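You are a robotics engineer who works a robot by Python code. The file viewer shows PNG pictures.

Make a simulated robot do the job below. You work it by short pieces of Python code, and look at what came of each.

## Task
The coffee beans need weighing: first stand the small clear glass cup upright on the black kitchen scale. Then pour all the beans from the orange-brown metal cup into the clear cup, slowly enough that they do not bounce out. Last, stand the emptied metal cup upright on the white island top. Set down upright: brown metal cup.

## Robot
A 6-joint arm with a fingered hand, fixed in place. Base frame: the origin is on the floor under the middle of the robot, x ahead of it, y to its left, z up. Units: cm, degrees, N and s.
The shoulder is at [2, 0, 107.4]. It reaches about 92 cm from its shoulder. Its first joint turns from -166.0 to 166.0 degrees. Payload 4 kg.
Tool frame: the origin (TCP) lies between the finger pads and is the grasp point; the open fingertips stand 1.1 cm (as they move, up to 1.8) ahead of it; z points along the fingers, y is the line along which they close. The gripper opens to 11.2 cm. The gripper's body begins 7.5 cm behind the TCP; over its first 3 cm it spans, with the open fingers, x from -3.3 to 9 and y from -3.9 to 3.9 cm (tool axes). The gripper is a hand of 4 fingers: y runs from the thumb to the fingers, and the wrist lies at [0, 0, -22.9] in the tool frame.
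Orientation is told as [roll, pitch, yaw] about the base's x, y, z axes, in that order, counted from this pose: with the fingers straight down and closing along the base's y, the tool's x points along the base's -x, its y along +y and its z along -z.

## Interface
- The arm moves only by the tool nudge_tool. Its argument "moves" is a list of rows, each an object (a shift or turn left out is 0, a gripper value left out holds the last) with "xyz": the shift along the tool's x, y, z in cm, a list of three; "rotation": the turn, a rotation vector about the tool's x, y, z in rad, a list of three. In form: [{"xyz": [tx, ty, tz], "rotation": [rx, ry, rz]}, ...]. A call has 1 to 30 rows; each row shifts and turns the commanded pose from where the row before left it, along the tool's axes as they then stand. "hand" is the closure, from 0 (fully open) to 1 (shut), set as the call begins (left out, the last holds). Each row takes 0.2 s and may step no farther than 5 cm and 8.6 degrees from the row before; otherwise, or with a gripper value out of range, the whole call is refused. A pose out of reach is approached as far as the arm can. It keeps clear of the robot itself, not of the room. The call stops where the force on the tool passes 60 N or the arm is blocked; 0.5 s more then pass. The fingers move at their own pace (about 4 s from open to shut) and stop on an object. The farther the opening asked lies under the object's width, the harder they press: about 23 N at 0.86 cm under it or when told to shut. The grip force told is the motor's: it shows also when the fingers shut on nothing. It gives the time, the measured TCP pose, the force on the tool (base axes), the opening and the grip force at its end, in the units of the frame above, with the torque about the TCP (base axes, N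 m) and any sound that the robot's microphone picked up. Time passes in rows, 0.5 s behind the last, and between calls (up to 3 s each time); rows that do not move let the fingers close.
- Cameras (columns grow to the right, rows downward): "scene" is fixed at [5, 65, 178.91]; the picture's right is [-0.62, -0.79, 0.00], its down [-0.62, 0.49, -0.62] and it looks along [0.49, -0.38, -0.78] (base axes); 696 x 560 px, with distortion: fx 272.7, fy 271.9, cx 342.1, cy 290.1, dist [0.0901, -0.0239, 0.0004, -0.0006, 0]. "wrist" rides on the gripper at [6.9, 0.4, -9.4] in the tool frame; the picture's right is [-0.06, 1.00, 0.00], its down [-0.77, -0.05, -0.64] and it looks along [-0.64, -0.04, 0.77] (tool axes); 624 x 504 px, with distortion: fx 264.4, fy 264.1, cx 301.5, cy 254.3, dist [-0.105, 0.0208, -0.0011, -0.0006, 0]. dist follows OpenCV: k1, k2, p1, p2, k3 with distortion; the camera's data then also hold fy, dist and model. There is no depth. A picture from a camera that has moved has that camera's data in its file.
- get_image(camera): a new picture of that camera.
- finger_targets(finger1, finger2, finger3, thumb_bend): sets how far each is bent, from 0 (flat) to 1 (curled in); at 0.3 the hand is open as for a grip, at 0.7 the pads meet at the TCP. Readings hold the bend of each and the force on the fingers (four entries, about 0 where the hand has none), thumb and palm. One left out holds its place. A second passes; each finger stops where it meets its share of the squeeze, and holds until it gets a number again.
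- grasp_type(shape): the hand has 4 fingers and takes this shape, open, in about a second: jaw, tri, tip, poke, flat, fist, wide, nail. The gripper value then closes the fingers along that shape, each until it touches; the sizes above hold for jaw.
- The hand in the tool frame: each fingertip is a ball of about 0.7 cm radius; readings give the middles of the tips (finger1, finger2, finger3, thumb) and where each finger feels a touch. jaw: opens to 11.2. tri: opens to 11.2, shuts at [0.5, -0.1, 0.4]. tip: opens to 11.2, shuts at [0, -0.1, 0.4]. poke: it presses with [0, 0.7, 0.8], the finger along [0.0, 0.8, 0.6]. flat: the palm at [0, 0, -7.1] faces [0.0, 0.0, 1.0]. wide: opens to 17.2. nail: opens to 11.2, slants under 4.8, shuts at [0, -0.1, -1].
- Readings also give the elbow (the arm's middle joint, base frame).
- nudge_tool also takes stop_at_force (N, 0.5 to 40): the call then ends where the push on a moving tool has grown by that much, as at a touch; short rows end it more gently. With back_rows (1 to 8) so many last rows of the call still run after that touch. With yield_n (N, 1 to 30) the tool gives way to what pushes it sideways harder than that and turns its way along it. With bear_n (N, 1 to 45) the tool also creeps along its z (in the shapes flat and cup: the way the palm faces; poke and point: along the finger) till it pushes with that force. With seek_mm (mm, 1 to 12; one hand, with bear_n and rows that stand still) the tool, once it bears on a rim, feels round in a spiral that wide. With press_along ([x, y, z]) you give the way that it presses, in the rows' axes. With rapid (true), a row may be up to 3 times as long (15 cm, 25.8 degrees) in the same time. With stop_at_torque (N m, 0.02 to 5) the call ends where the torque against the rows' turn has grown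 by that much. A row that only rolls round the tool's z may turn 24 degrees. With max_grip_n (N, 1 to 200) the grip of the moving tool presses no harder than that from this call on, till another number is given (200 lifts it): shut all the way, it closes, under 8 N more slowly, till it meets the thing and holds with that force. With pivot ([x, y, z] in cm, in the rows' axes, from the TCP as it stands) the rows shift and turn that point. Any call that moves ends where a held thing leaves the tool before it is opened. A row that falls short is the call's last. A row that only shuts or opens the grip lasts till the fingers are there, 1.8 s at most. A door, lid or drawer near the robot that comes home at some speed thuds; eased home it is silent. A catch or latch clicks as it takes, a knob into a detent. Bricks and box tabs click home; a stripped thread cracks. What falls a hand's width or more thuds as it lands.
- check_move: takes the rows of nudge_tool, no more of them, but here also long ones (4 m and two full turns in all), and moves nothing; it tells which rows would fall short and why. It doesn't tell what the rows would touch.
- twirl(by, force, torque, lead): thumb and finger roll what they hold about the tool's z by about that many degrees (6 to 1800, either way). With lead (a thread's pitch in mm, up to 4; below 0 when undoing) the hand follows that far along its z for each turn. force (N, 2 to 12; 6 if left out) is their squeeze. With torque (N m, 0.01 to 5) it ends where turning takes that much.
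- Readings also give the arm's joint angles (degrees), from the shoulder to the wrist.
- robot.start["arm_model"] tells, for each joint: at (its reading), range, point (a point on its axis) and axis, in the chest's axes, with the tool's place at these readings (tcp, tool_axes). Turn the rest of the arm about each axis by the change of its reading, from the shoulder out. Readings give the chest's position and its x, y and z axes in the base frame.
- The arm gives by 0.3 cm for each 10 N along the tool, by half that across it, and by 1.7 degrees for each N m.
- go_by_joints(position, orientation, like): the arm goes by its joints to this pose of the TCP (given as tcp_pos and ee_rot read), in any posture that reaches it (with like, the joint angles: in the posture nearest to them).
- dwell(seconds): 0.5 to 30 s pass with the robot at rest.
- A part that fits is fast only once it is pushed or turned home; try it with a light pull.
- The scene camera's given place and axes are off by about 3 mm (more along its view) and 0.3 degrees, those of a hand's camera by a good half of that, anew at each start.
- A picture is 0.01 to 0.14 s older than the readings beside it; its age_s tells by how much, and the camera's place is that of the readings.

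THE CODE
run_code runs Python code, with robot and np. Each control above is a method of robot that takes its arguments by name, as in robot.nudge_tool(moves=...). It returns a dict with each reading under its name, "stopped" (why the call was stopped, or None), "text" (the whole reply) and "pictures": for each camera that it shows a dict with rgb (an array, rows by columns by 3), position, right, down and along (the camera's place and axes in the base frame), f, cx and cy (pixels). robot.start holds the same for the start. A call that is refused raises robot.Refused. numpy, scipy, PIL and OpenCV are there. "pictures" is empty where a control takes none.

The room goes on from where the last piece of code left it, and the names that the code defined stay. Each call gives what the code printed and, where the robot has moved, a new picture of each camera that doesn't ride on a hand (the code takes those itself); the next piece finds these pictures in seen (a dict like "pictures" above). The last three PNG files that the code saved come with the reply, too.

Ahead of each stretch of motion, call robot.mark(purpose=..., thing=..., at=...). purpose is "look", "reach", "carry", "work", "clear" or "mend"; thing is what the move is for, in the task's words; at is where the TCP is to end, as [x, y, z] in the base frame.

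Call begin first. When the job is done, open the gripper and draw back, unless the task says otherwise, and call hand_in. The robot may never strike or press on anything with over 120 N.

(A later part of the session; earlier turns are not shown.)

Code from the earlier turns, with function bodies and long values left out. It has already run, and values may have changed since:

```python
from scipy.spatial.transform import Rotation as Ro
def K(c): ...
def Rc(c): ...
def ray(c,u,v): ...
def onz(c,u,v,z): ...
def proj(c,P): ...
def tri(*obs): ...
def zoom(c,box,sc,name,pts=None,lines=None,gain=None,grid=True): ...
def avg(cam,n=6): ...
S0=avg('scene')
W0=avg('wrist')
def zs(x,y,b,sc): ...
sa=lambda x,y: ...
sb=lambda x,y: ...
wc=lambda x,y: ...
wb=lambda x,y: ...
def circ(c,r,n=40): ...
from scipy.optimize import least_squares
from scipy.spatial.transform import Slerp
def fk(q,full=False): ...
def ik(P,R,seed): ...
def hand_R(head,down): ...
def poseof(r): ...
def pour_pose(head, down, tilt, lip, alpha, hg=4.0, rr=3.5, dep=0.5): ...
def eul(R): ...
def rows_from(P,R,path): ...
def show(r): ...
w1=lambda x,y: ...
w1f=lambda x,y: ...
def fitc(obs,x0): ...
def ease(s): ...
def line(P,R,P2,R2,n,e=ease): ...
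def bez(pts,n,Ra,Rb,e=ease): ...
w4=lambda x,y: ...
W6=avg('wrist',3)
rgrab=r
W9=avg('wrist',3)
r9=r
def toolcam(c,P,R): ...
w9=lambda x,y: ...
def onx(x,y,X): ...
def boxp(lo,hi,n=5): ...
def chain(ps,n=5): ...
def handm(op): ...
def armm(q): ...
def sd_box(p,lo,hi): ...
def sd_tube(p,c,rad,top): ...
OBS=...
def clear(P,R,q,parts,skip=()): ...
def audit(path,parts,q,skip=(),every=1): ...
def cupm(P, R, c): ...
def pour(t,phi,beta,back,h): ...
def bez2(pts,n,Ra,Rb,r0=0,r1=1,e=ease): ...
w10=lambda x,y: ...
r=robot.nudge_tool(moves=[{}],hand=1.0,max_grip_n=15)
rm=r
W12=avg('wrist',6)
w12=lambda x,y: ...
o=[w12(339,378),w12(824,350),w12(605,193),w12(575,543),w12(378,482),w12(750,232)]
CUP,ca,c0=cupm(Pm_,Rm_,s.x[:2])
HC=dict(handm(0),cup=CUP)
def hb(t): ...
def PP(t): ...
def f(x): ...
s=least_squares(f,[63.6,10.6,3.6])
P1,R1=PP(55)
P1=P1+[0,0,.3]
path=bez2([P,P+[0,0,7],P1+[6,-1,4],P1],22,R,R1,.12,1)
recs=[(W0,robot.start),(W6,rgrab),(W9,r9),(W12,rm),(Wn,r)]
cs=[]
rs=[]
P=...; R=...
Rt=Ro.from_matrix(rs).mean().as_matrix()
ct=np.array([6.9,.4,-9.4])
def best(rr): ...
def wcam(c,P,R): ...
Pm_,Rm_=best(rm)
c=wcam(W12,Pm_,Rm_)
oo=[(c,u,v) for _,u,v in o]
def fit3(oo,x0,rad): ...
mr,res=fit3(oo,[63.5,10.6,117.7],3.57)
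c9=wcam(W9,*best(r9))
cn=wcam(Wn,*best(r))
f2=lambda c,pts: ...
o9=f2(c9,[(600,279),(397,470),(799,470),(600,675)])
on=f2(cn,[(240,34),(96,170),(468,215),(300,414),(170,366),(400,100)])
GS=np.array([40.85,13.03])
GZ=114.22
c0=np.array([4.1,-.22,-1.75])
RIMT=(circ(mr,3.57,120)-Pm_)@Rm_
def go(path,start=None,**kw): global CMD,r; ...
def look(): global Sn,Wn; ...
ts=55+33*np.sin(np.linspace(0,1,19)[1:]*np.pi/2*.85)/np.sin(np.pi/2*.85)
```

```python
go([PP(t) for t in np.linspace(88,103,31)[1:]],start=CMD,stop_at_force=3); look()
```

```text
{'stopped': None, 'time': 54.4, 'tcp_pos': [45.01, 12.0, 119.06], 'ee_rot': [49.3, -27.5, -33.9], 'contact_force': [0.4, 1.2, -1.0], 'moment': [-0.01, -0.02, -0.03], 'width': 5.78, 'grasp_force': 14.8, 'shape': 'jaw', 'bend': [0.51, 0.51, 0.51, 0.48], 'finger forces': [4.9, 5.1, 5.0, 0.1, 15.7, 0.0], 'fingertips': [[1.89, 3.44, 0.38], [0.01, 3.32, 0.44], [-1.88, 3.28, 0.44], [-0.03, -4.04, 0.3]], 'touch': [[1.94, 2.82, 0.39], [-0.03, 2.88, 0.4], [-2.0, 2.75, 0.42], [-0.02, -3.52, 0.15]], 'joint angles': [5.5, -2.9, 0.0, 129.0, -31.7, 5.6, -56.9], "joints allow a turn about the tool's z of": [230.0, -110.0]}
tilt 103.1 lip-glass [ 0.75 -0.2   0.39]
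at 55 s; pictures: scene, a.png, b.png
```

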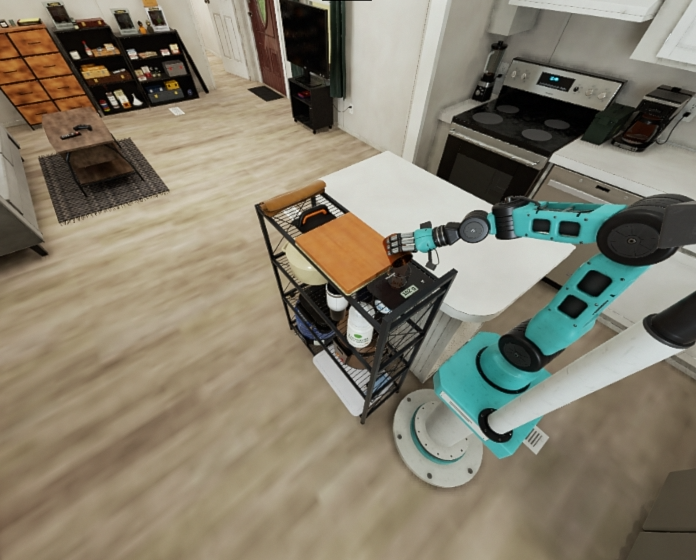

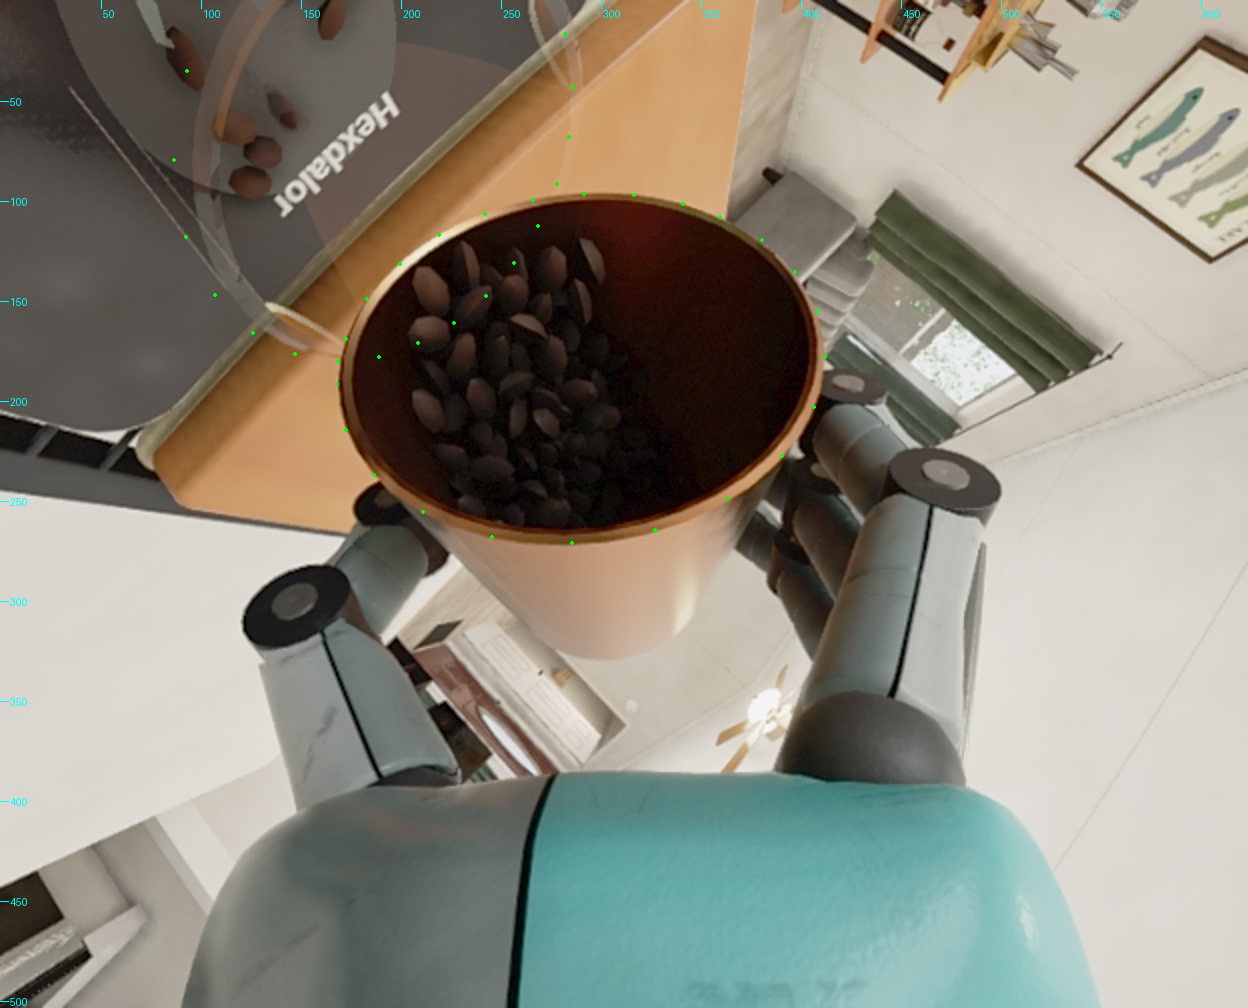

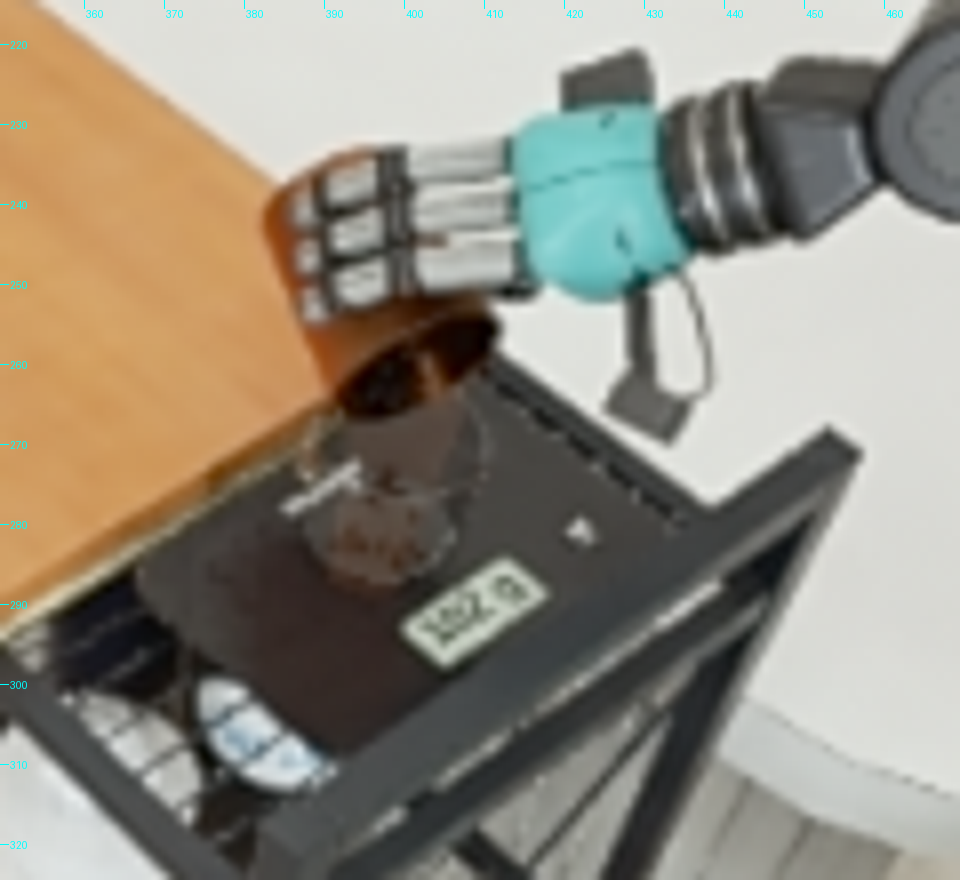

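```python
def hb(t): return np.interp(t,[55,70,85,100,103,115,135],[1.7,1.3,1.0,.9,.88,1.0,1.1]),np.interp(t,[55,70,85,100,103,115,135],[2.3,1.5,.85,.4,.37,.1,.5])
go([PP(t) for t in np.linspace(103,116,31)[1:]],start=CMD,stop_at_force=3); look()
```

```text
{'stopped': None, 'time': 61.2, 'tcp_pos': [44.14, 12.42, 119.56], 'ee_rot': [52.4, -40.4, -36.4], 'contact_force': [-0.3, 0.5, -0.4], 'moment': [-0.02, 0.0, 0.03], 'width': 5.78, 'grasp_force': 15.1, 'shape': 'jaw', 'bend': [0.51, 0.51, 0.51, 0.48], 'finger forces': [5.2, 5.1, 5.1, 0.1, 15.7, 0.1], 'fingertips': [[1.89, 3.44, 0.38], [0.01, 3.32, 0.44], [-1.88, 3.28, 0.44], [-0.03, -4.04, 0.3]], 'touch': [[1.89, 2.84, 0.31], [-0.06, 2.86, 0.37], [-1.97, 2.79, 0.36], [-0.02, -3.56, 0.26]], 'joint angles': [-0.1, -6.7, 0.0, 136.9, -24.0, -8.9, -64.4], "joints allow a turn about the tool's z of": [230.0, -100.0]}
tilt 116.1 lip-glass [ 0.87 -0.18  0.22]
at 61 s; pictures: scene, a.png, b.png
```

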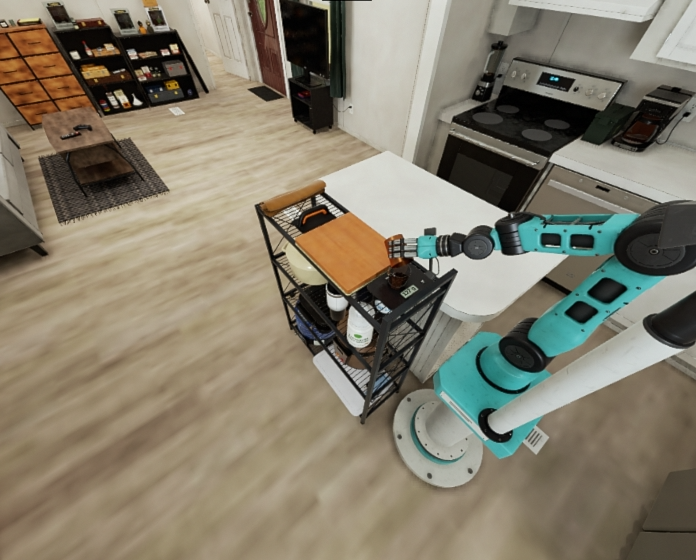

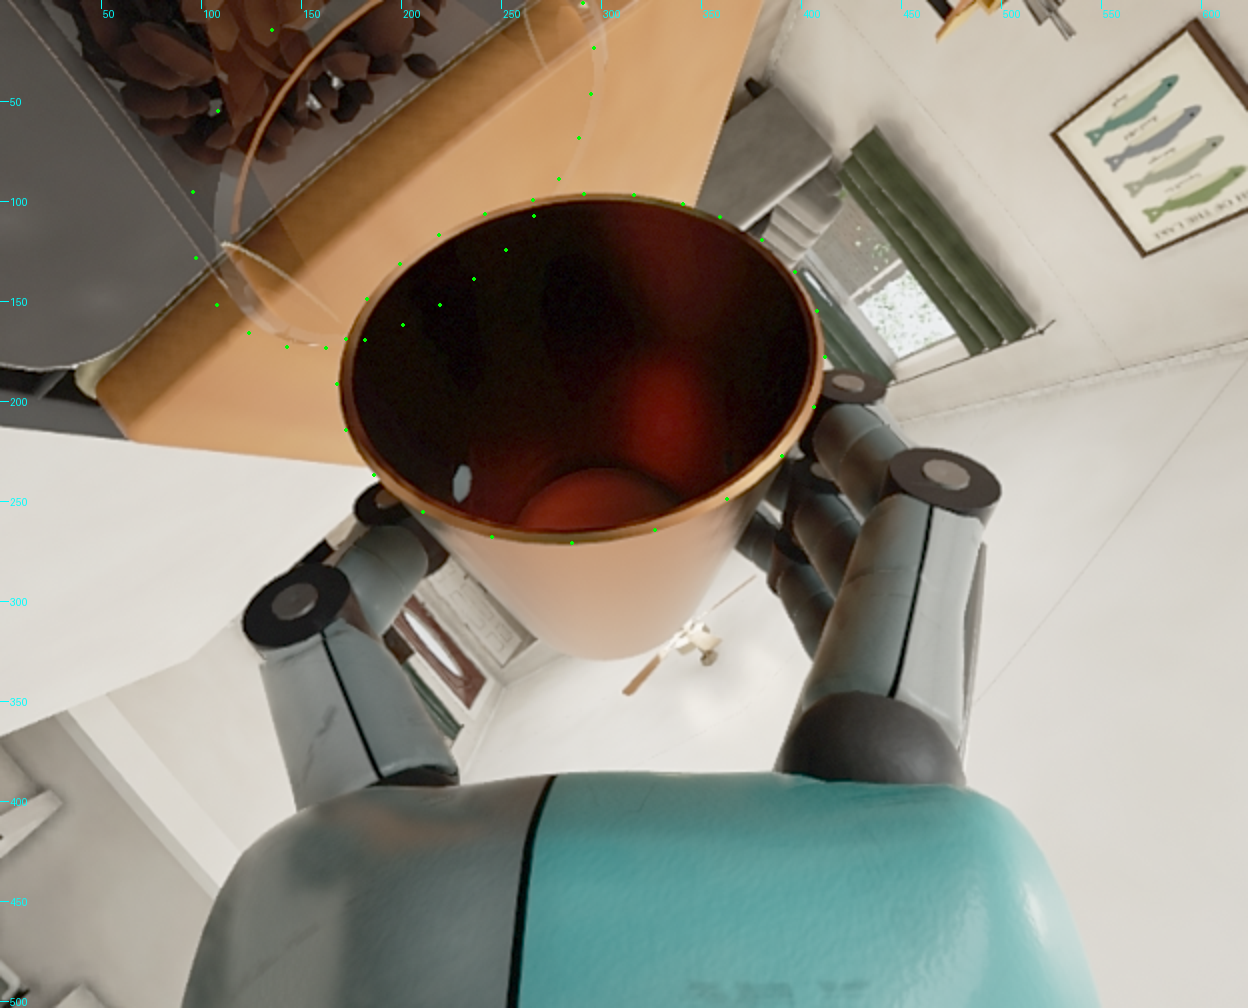

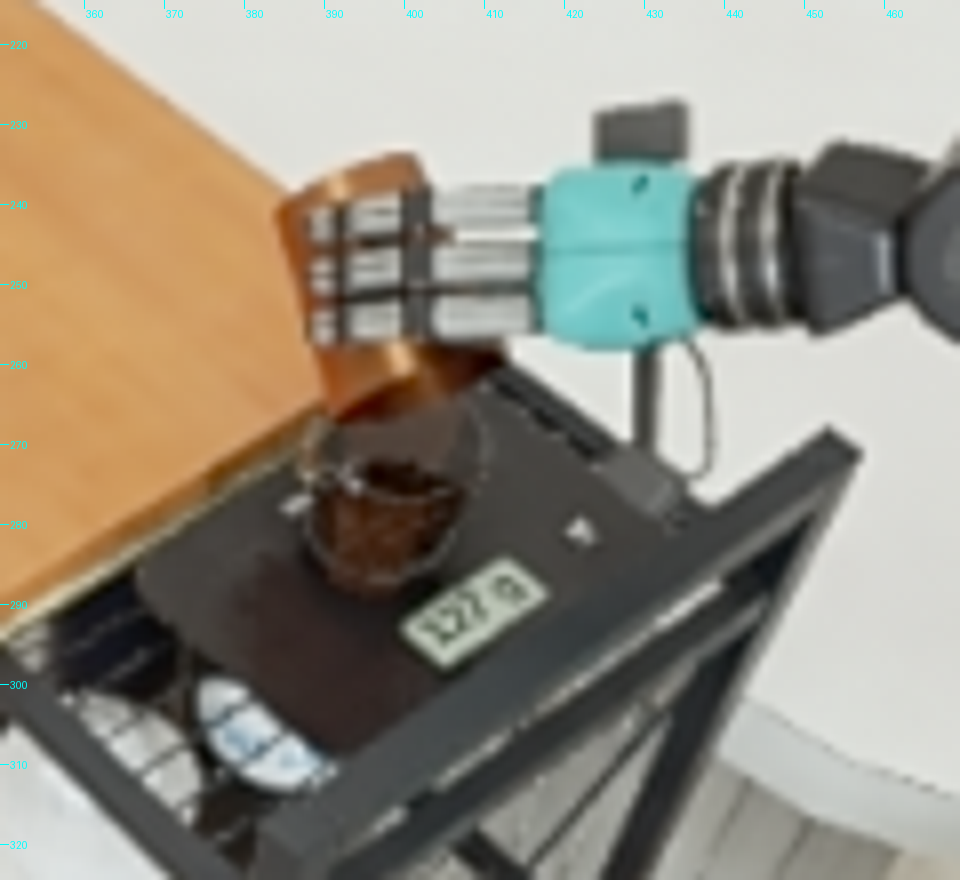

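```python
We=avg('wrist',12); zoom(We,(160,85,420,285),4,'a.png',gain=.3)
Ri=Ro.from_rotvec([0,0,np.radians(-40)]).as_matrix()@Rm_; I=np.array([57,-24,Pm_[2]-108.85+91.9]); Ip=I+[0,0,2.0]
P,R=CMD
def slerp_path(pa,Ra,Rb,r0,r1):
    sl=Slerp([0,1],Ro.from_matrix([Ra,Rb])); n=len(pa)
    return [(p,sl(ease(np.clip(((i+1)/n-r0)/(r1-r0),0,1))).as_matrix()) for i,(p,_) in enumerate(pa)]
path=slerp_path(bez([P,P+[6,-2,6],[56,-8,128],[57,-25,122],Ip+[0,0,10],Ip],30,R,Ri),R,Ri,0,.85)
print(max(np.degrees(np.linalg.norm(x['rotation'])) for x in rows_from(P,R,path)),max(np.linalg.norm(x['xyz']) for x in rows_from(P,R,path)))
audit(path+[(I,Ri)],HC,r['joint angles'],skip=['metal'],every=2)
print(robot.check_move(moves=rows_from(P,R,path))['text'])
```

```text
8.989014537128385 3.17494299306459
0 [ 44.3  12.2 119.6] [  1.  -6. 137. -25.  -9. -64.] 0.0 {'glass': ('cup', 1.2), 'rail': ('cam', 3.7), 'cart': ('cup', 5.5)}
2 [ 45.   11.8 120.3] [  2.  -6. 136. -26. -10. -60.] 0.0 {'glass': ('cup', 1.5), 'rail': ('cam', 4.7)}
4 [ 46.4  10.7 121.5] [  5.  -5. 135. -29. -11. -52.] 0.0 {'glass': ('cup', 2.3)}
6 [ 48.2   8.2 122.9] [ 10.  -3. 133. -33. -13. -43.] 0.0 {'glass': ('cup', 4.4)}
8 [ 50.2   4.2 123.9] [ 17.  -0. 131. -37. -16. -32.] 0.0 {}
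10 [ 52.2  -1.1 124.3] [ 24.   3. 129. -42. -18. -20.] 0.0 {}
12 [ 53.9  -7.  123.5] [ 31.   8. 126. -44. -20.  -6.] 0.0 {}
14 [ 55.2 -12.8 121.5] [ 35.  13. 124. -44. -23.   8.] 0.0 {}
16 [ 56.1 -17.6 118.3] [ 38.  18. 123. -43. -26.  21.] 0.0 {}
18 [ 56.6 -21.  114.2] [ 39.  23. 122. -41. -29.  34.] 0.0 {}
20 [ 56.9 -22.9 109.8] [ 39.  28. 122. -39. -33.  43.] 0.0 {}
22 [ 57.  -23.8 105.7] [ 39.  33. 123. -38. -36.  49.] 0.0 {}
24 [ 57.  -24.  102.2] [ 39.  38. 123. -39. -40.  50.] 0.0 {'isl': ('cup', 5.8)}
26 [ 57.  -24.   99.8] [ 39.  41. 123. -41. -42.  47.] 0.0 {'isl': ('cup', 3.3)}
28 [ 57.  -24.   98.5] [ 40.  43. 123. -43. -44.  45.] 0.0 {'isl': ('cup', 2.1)}
30 [ 57.  -24.   96.3] [ 40.  47. 123. -46. -46.  41.] 0.0 {'isl': ('cup', -0.1)}
every row is in reach
fingertips at the last pose, as now bent (base frame): [[57.6, -27.3, 100.1], [56.9, -27.1, 98.3], [56.3, -27.1, 96.5], [57.8, -19.9, 98.3]]
at 61 s; pictures: scene, a.png
```

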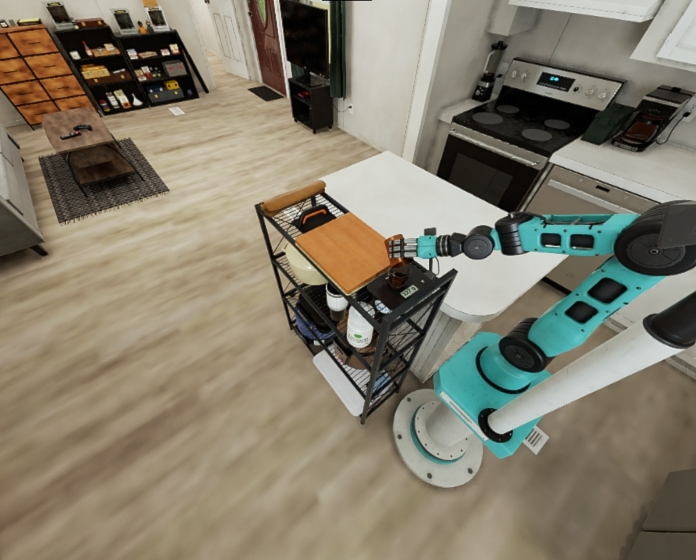

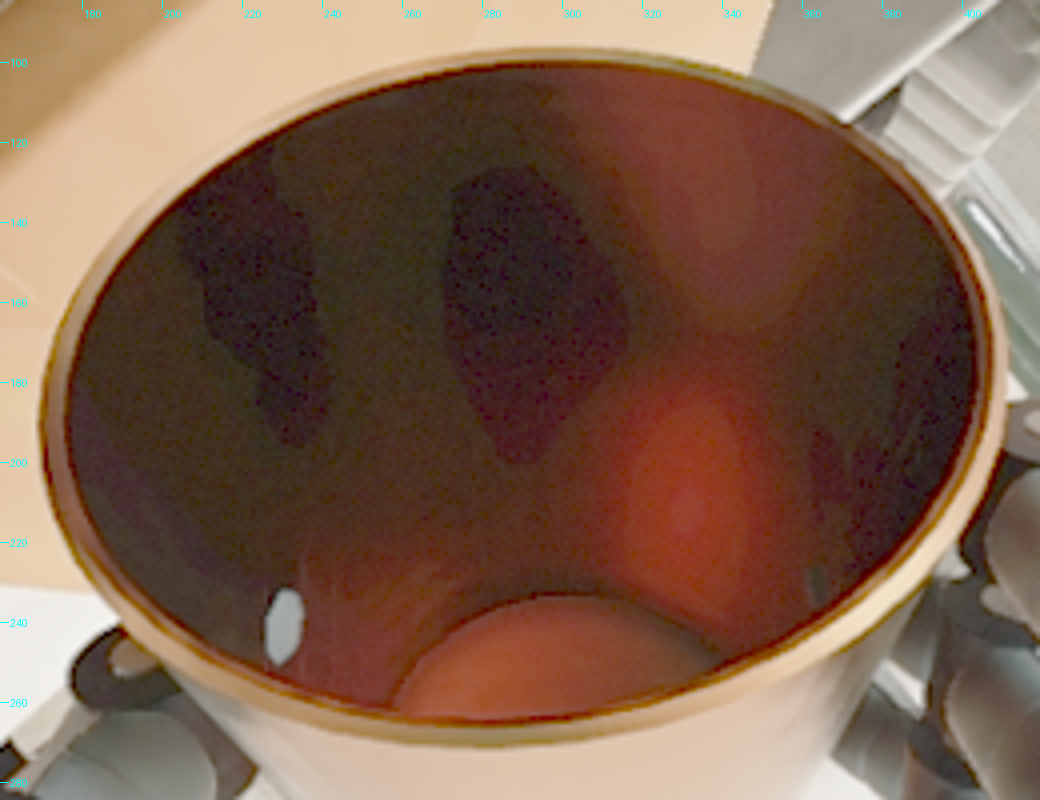

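```python
wts=np.r_[.2,.45,.7,.9,np.ones(16),.9,.7,.45,.25,.1,np.zeros(5)]; fr=np.clip(np.cumsum(wts)/wts.sum(),0,1)
sl=Slerp([0,1],Ro.from_matrix([R,Ri])); path=[(p,sl(f_).as_matrix()) for (p,_),f_ in zip(path,fr)]
print(max(np.degrees(np.linalg.norm(x['rotation'])) for x in rows_from(P,R,path)))
q=r['joint angles']; mins=[]
for p_,R_ in path:
    q,e=ik(p_,R_,q); mins.append((min([v[1] for v in clear(p_,R_,q,HC,['metal']).values()]+[6]),e))
mins=np.array(mins); print(mins[:,0],mins[:,1].max())
assert mins[:,0].min()>1 and mins[:,1].max()<.05
robot.mark(purpose='carry',thing='emptied metal cup',at=I.round(1).tolist())
go(path,start=CMD)
W13=avg('wrist',3); S13=avg('scene',5); zoom(W13,(0,0,624,504),2,'a.png',gain=.8); zoom(S13,(340,170,540,340),6,'b.png',gain=.7)
```

```text
7.406801820295381
[1.2 1.4 1.6 2.  2.6 3.5 4.7 6.  6.  6.  6.  6.  6.  6.  6.  6.  6.  6.  6.  6.  6.  6.  6.  6.  5.8 4.4 3.3 2.6 2.1 1.9] 8.514220323645549e-11
{'stopped': None, 'time': 67.6, 'tcp_pos': [56.82, -23.8, 98.34], 'ee_rot': [-0.1, 69.7, 171.8], 'contact_force': [0.2, -0.3, 0.1], 'moment': [0.03, 0.02, -0.02], 'width': 5.78, 'grasp_force': 15.2, 'shape': 'jaw', 'bend': [0.51, 0.51, 0.51, 0.48], 'finger forces': [5.0, 5.2, 5.3, 0.0, 15.3, 0.0], 'fingertips': [[1.89, 3.44, 0.38], [0.01, 3.32, 0.44], [-1.88, 3.28, 0.44], [-0.03, -4.04, 0.3]], 'touch': [[1.87, 2.92, 0.33], [0.0, 2.89, 0.43], [-1.87, 2.82, 0.41], [-0.01, -3.53, 0.21]], 'joint angles': [39.6, 43.8, 0.0, 123.7, -43.8, -44.8, 43.9], "joints allow a turn about the tool's z of": [120.0, -210.0]}
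at 68 s; pictures: scene, a.png, b.png
```

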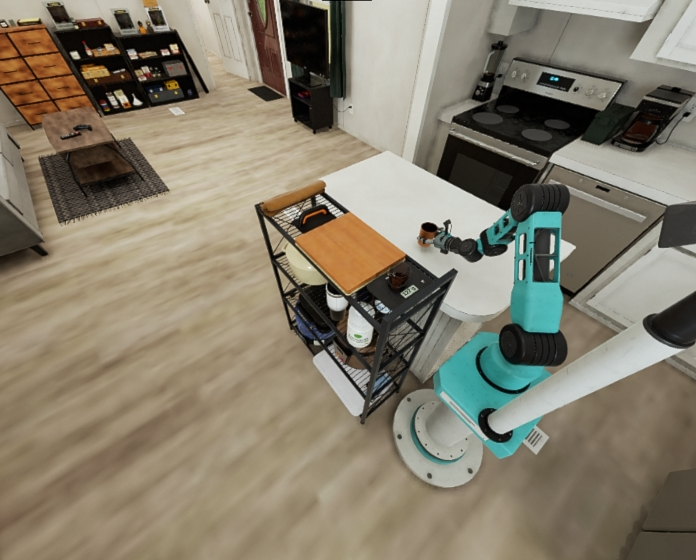

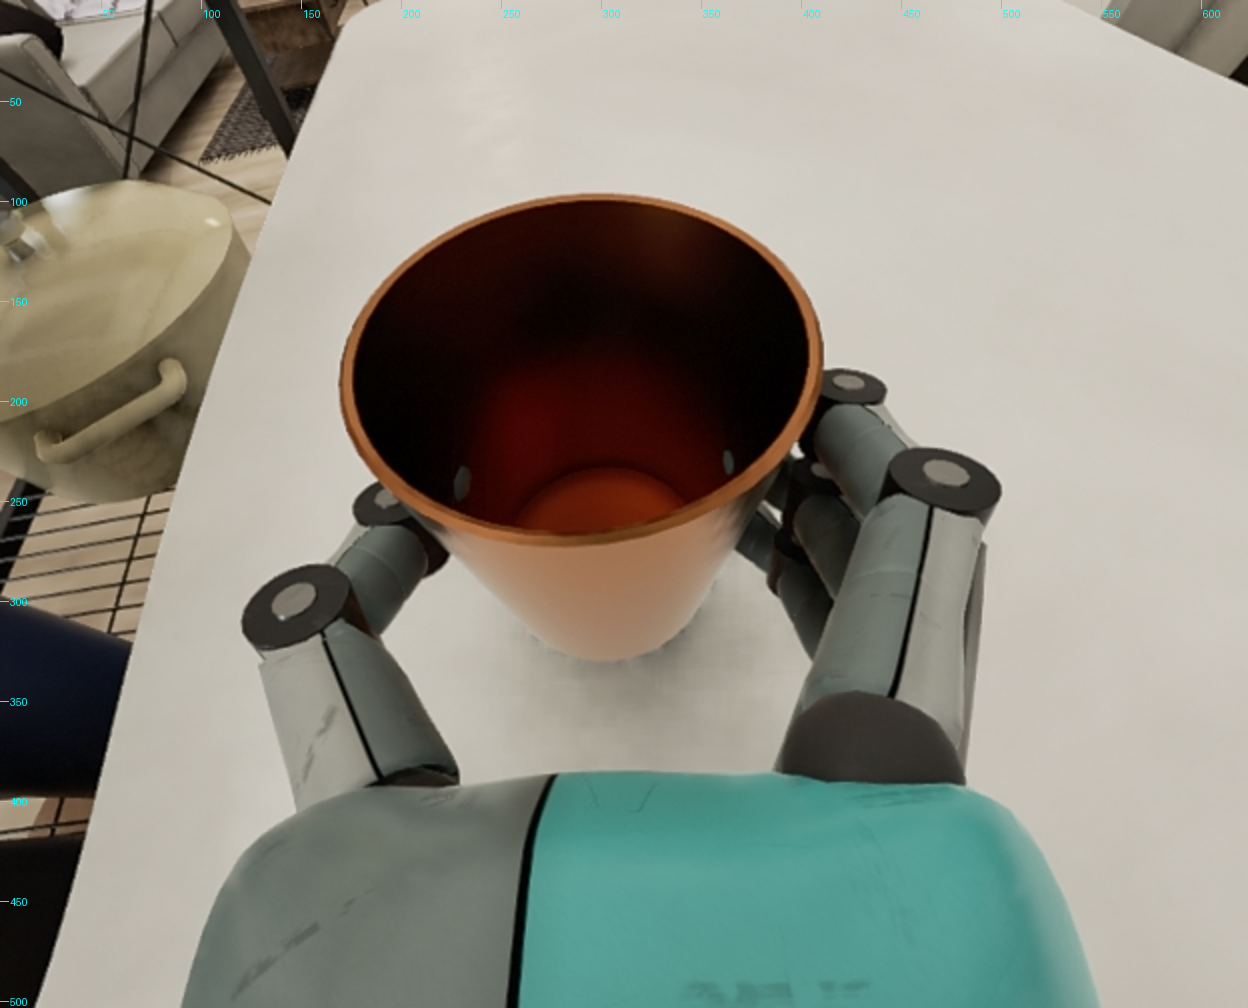

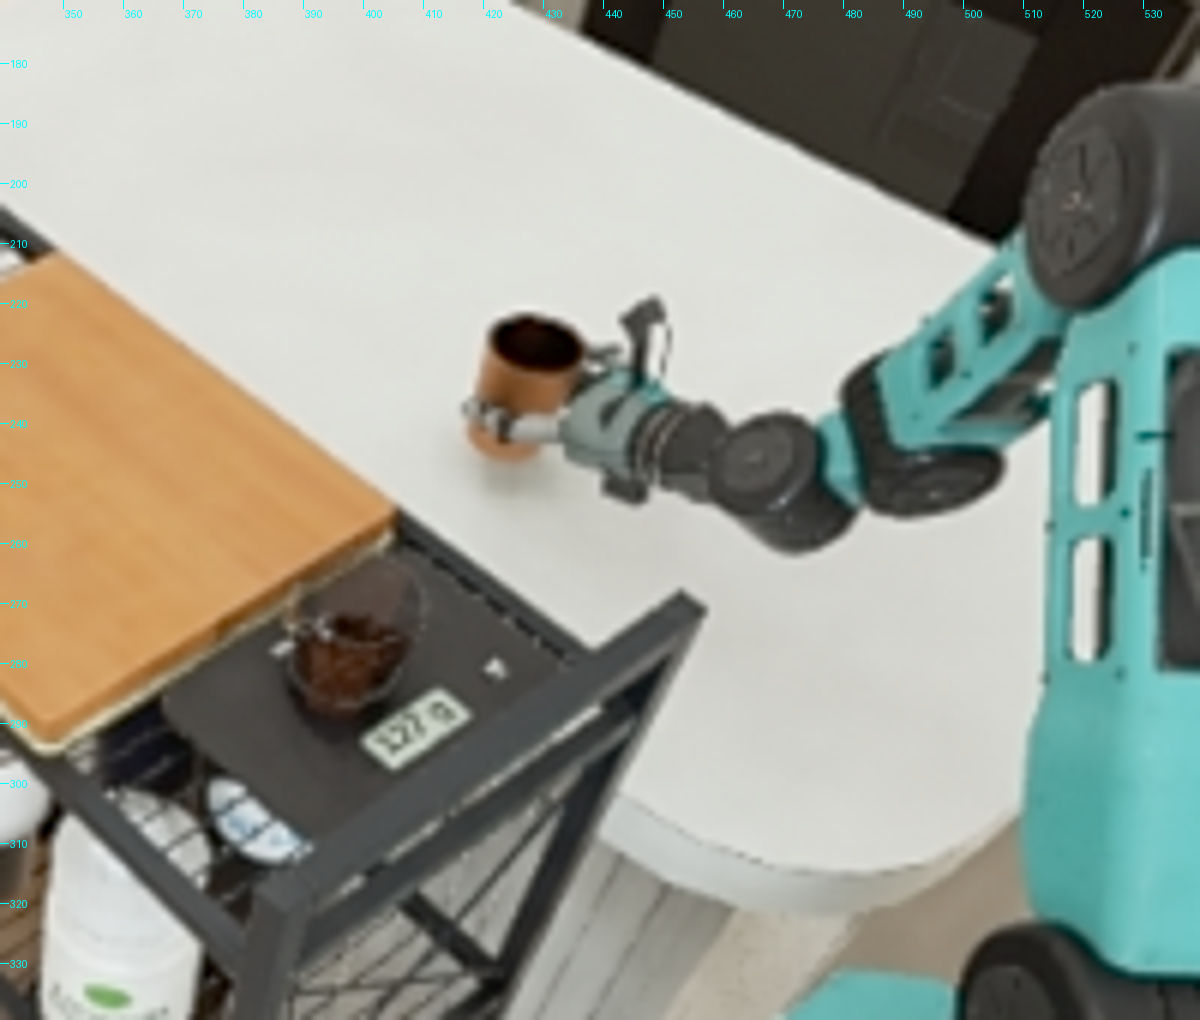

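```python
P,R=best(r); dz=np.cumsum([.35,.35,.3,.3]+[.2]*10)
go([(P-[0,0,d],Ri) for d in dz],stop_at_force=2)
W14=avg('wrist',2); zoom(W14,(0,0,624,504),2,'a.png',gain=.8)
```

```text
{'stopped': "stopped in row 14: the force on the tool changed by as much as was asked; the commanded pose now lies on the row's line, as far along as the tool got", 'time': 70.9, 'tcp_pos': [56.88, -23.73, 95.48], 'ee_rot': [0.5, 69.0, 172.5], 'contact_force': [-0.8, 0.5, 0.9], 'moment': [-0.02, 0.02, 0.03], 'width': 5.78, 'grasp_force': 14.8, 'shape': 'jaw', 'bend': [0.51, 0.51, 0.51, 0.48], 'finger forces': [5.1, 5.2, 5.2, 0.0, 15.4, 0.0], 'fingertips': [[1.89, 3.44, 0.38], [0.01, 3.32, 0.44], [-1.88, 3.28, 0.44], [-0.03, -4.04, 0.3]], 'touch': [[1.92, 2.87, 0.26], [-0.09, 2.95, 0.39], [-1.98, 2.86, 0.41], [0.0, -3.54, 0.13]], 'joint angles': [39.7, 48.1, 0.0, 123.2, -45.9, -47.0, 40.3], "joints allow a turn about the tool's z of": [130.0, -210.0], 'stopped in row 14': "the force on the tool changed by as much as was asked; the commanded pose now lies on the row's line, as far along as the tool got"}
at 71 s; pictures: scene, a.png
```

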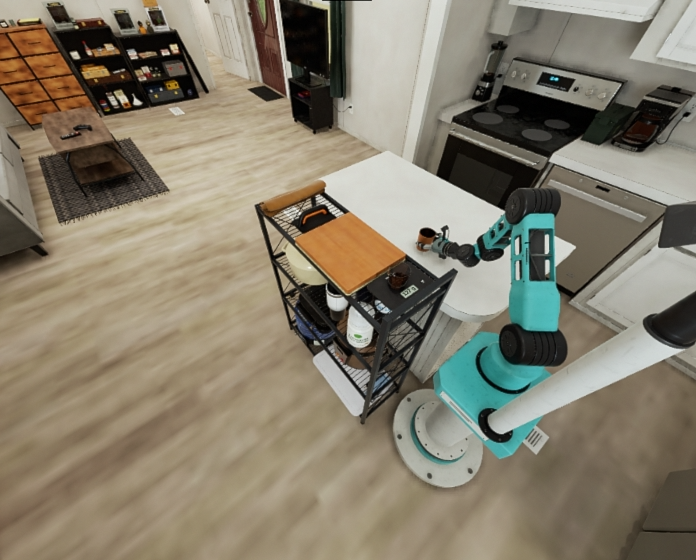

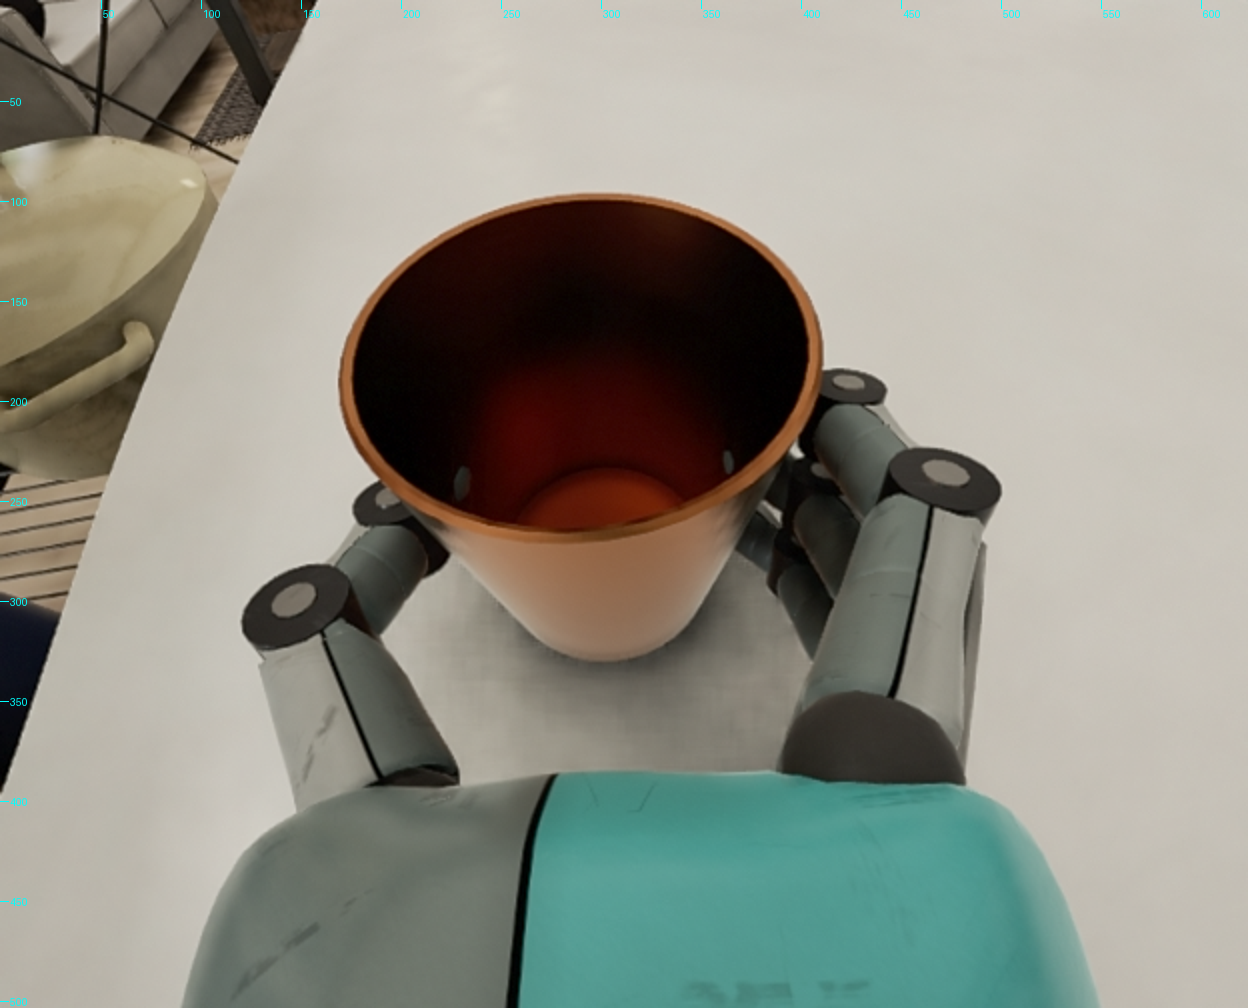

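```python
P,R=best(r); MC=P[:2]+(Ri@Rm_.T@(mr-Pm_))[:2]
OBS['metal']=lambda p:sd_tube(p,MC,3.6,P0z+4.45); P0z=P[2]
OBS['isl']=lambda p:sd_box(p,[14.8,-74,0],[134,-5,91.1])
h=R[:,2].copy();h[2]=0;h/=np.linalg.norm(h); E=P-7*h+[0,0,16]; Re=hand_R(-12,38)
path=bez2([P,P-6*h+[0,0,4],E],12,R,Re,.25,1)
audit(path,handm(1),r['joint angles'],every=2)
txt=robot.check_move(moves=rows_from(P,R,path))['text']; print(txt); assert 'every row' in txt
robot.mark(purpose='clear',thing='emptied metal cup',at=E.round(1).tolist())
r=robot.nudge_tool(moves=[{}],hand=0.0); show(r)
assert r['width']>9.5
go(path)
W15=avg('wrist',4); S15=avg('scene',8); zoom(W15,(0,0,624,504),2,'a.png',gain=.6); zoom(S15,(340,170,540,340),6,'b.png',gain=.7)
d=np.abs(S15['rgb']*S0['rgb'][350:,:300].mean()/S15['rgb'][350:,:300].mean()-S0['rgb']); zoom(dict(S15,rgb=(d*5).clip(0,255)),(220,140,560,500),3,'c.png')
```

```text
0 [ 56.7 -23.7  95.6] [ 40.  48. 124. -46. -47.  40.] 0.0 {'isl': ('box', 1.5), 'metal': ('thumb', 1.9)}
2 [ 55.2 -23.5  96.9] [ 41.  46. 127. -48. -47.  37.] 0.0 {'isl': ('box', 2.8), 'metal': ('thumb', 2.0)}
4 [ 53.1 -23.2  99.6] [ 42.  39. 131. -44. -43.  42.] 0.0 {'isl': ('fing', 5.9), 'metal': ('thumb', 2.7)}
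6 [ 51.4 -23.  103.6] [ 40.  28. 131. -32. -33.  56.] 0.0 {'metal': ('fing', 4.9)}
8 [ 50.4 -22.8 107.9] [ 38.  18. 128. -23. -18.  67.] 0.0 {}
10 [ 50.  -22.8 111. ] [ 36.  14. 124. -19.  -7.  72.] 0.0 {}
11 [ 50.  -22.8 111.5] [ 36.  13. 123. -19.  -5.  73.] 0.0 {}
every row is in reach
fingertips at the last pose, as now bent (base frame): [[50.7, -26.5, 112.7], [49.6, -26.2, 111.2], [48.6, -26.0, 109.7], [51.0, -19.0, 111.3]]
{'stopped': None, 'time': 72.7, 'tcp_pos': [56.9, -23.72, 95.47], 'ee_rot': [0.4, 68.9, 172.4], 'contact_force': [0.5, -0.1, 0.8], 'mean force': [0.11, -0.15, 0.53], 'moment': [0.0, -0.02, 0.0], 'width': 11.19, 'grasp_force': 0.2, 'shape': 'jaw', 'bend': [0.3, 0.3, 0.29, 0.3], 'finger forces': [0.0, 0.0, 0.0, 0.0, 0.0, 0.0], 'fingertips': [[1.87, 6.27, 0.36], [-0.06, 6.29, 0.51], [-1.9, 6.28, 0.45], [0.01, -6.21, 0.33]], 'joint angles': [39.7, 48.1, 0.0, 123.2, -45.9, -46.9, 40.3], "joints allow a turn about the tool's z of": [130.0, -210.0]}
{'stopped': None, 'time': 75.4, 'tcp_pos': [49.87, -22.94, 111.47], 'ee_rot': [-0.1, 52.2, 168.3], 'contact_force': [0.0, 0.3, -0.2], 'moment': [0.01, -0.03, 0.0], 'width': 11.14, 'grasp_force': 0.1, 'shape': 'jaw', 'bend': [0.3, 0.3, 0.3, 0.3], 'finger forces': [0.0, 0.0, 0.0, 0.0, 0.0, 0.1], 'fingertips': [[1.87, 6.27, 0.36], [0.01, 6.24, 0.48], [-1.9, 6.28, 0.45], [0.03, -6.35, 0.35]], 'joint angles': [36.8, 13.2, 0.0, 123.1, -19.8, -5.4, 72.0], "joints allow a turn about the tool's z of": [100.0, -240.0]}
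at 75 s; pictures: scene, a.png, b.png, c.png
```

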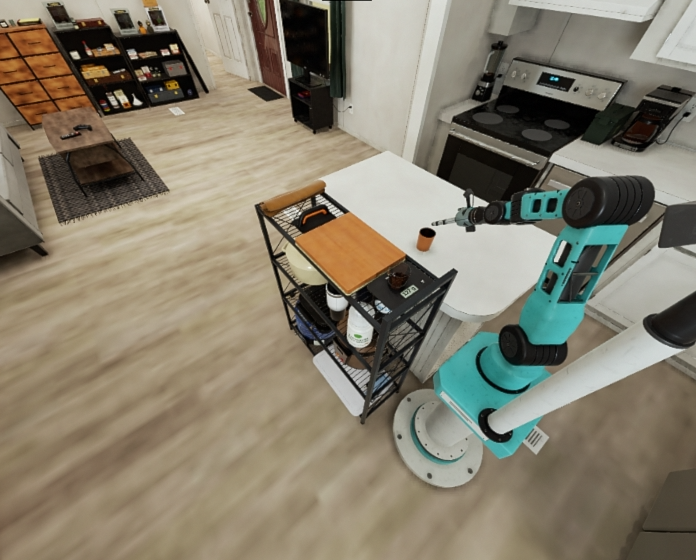

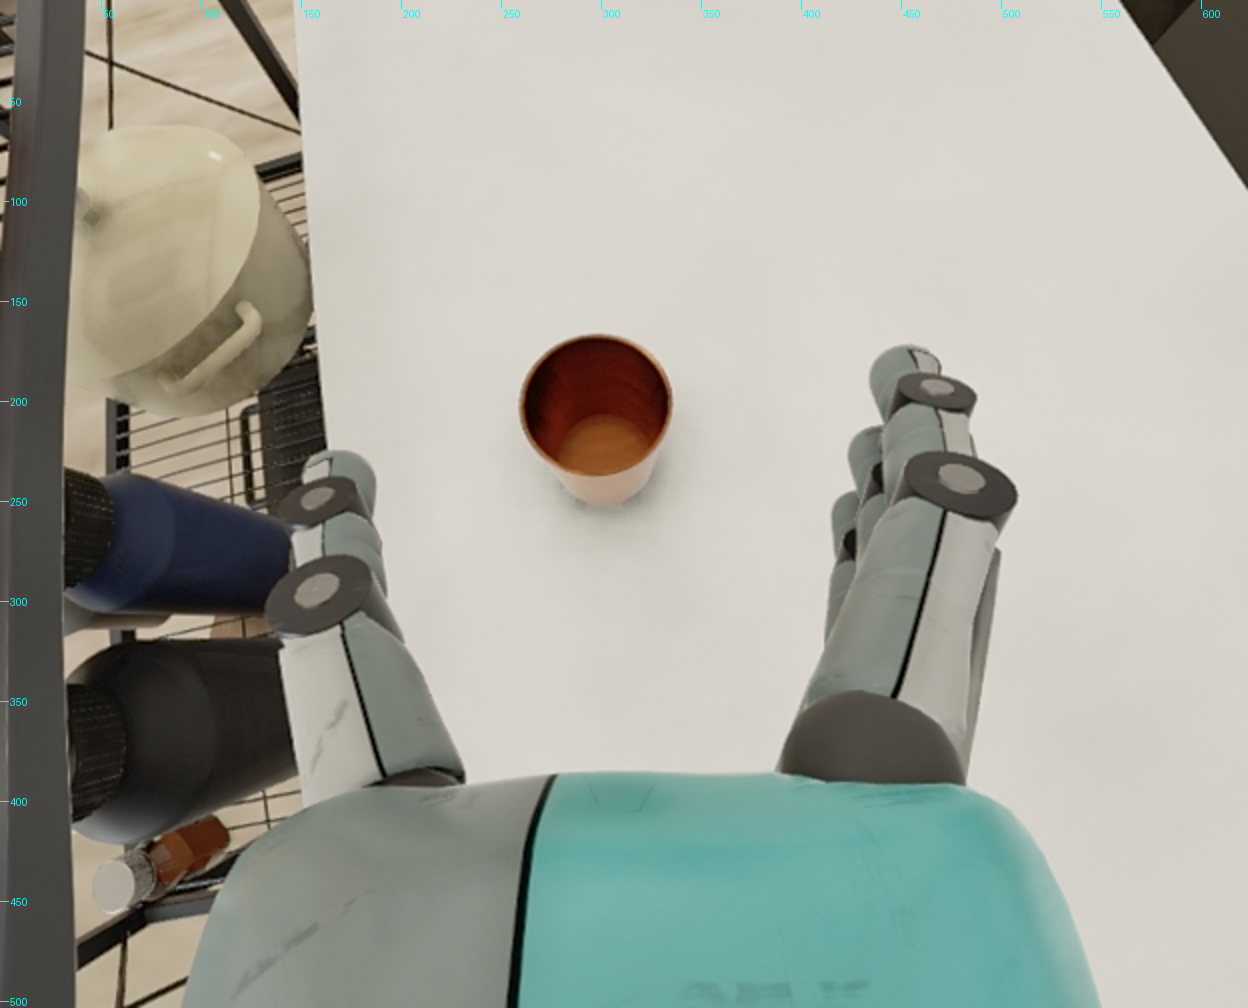

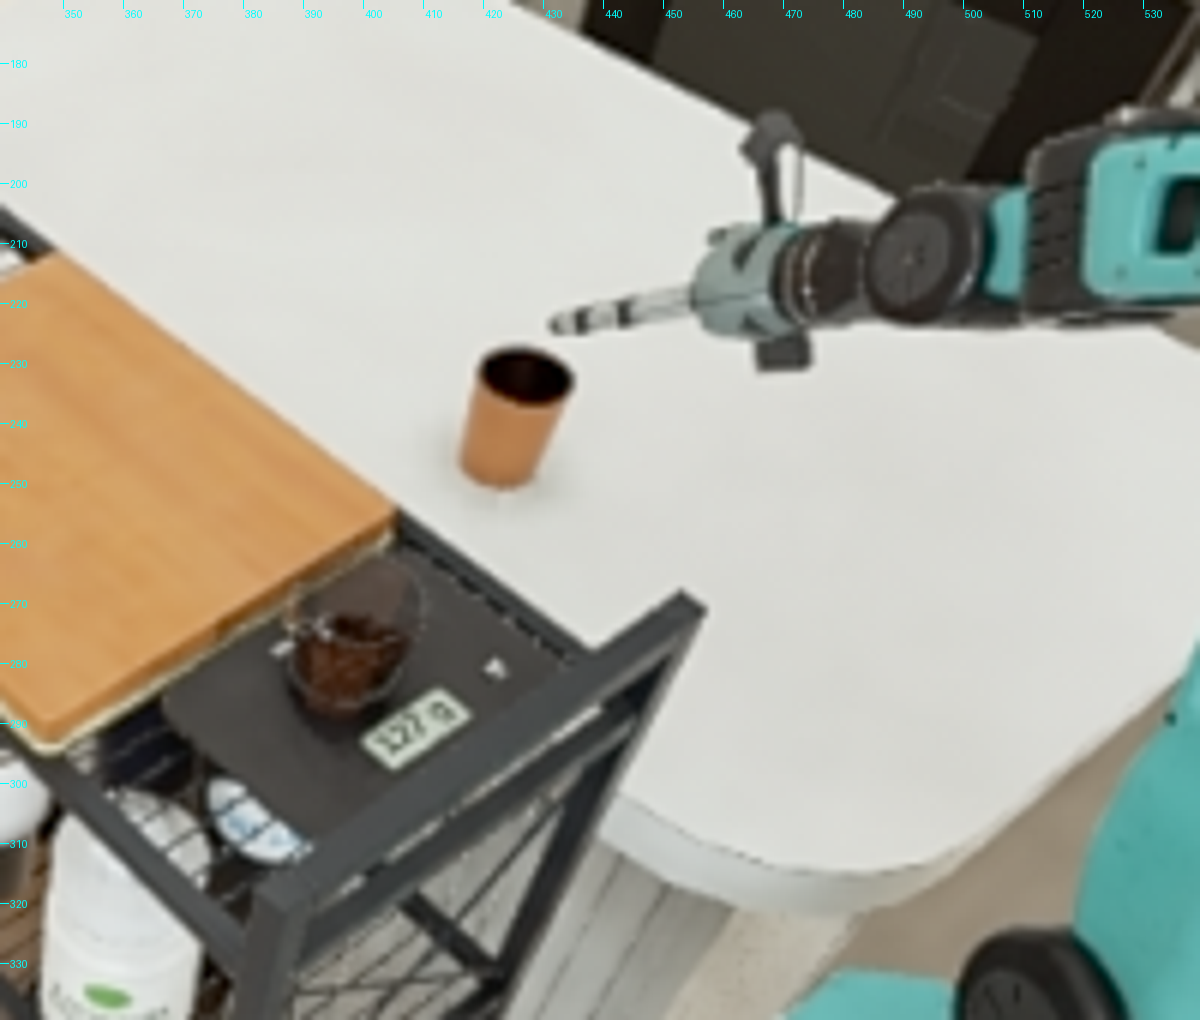

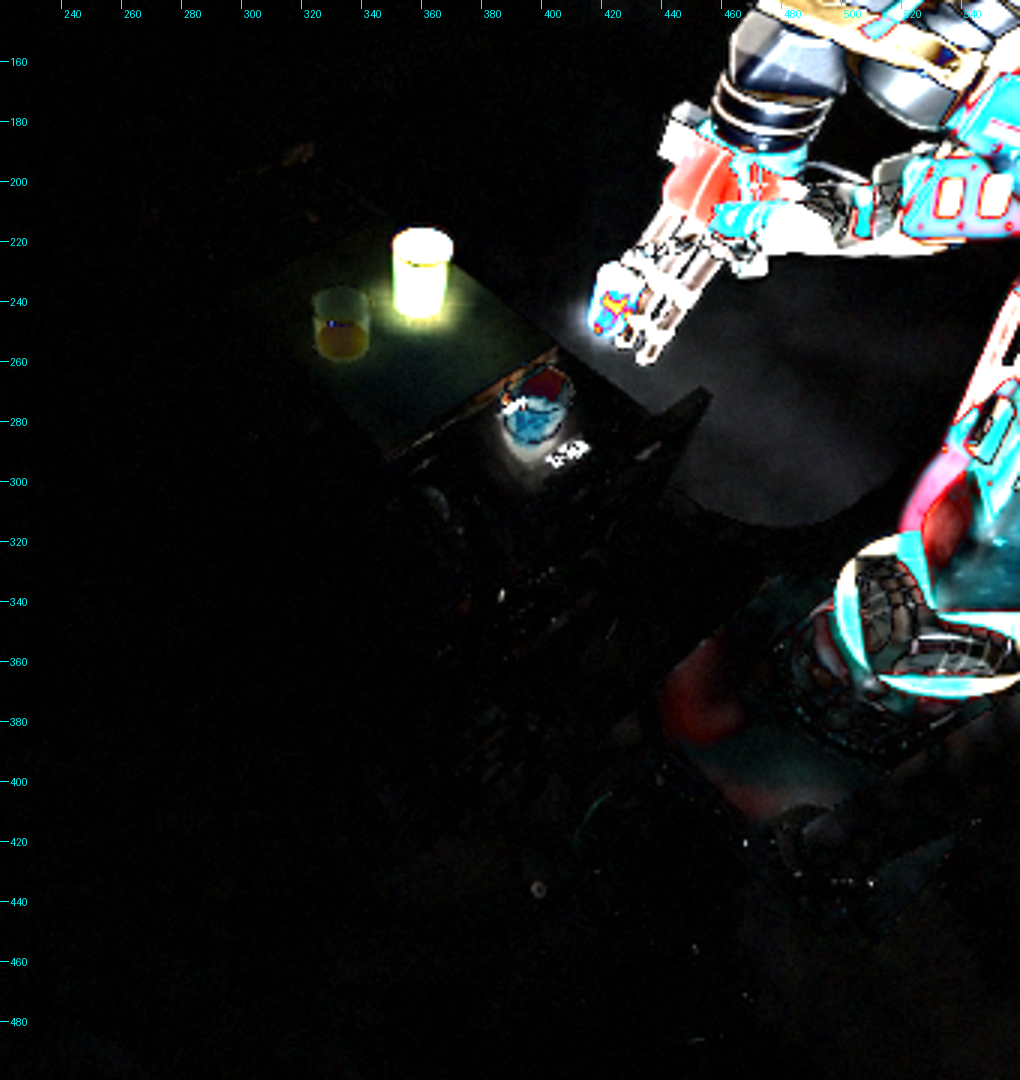

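Request:
hand_in()

```text
Handed in.
```

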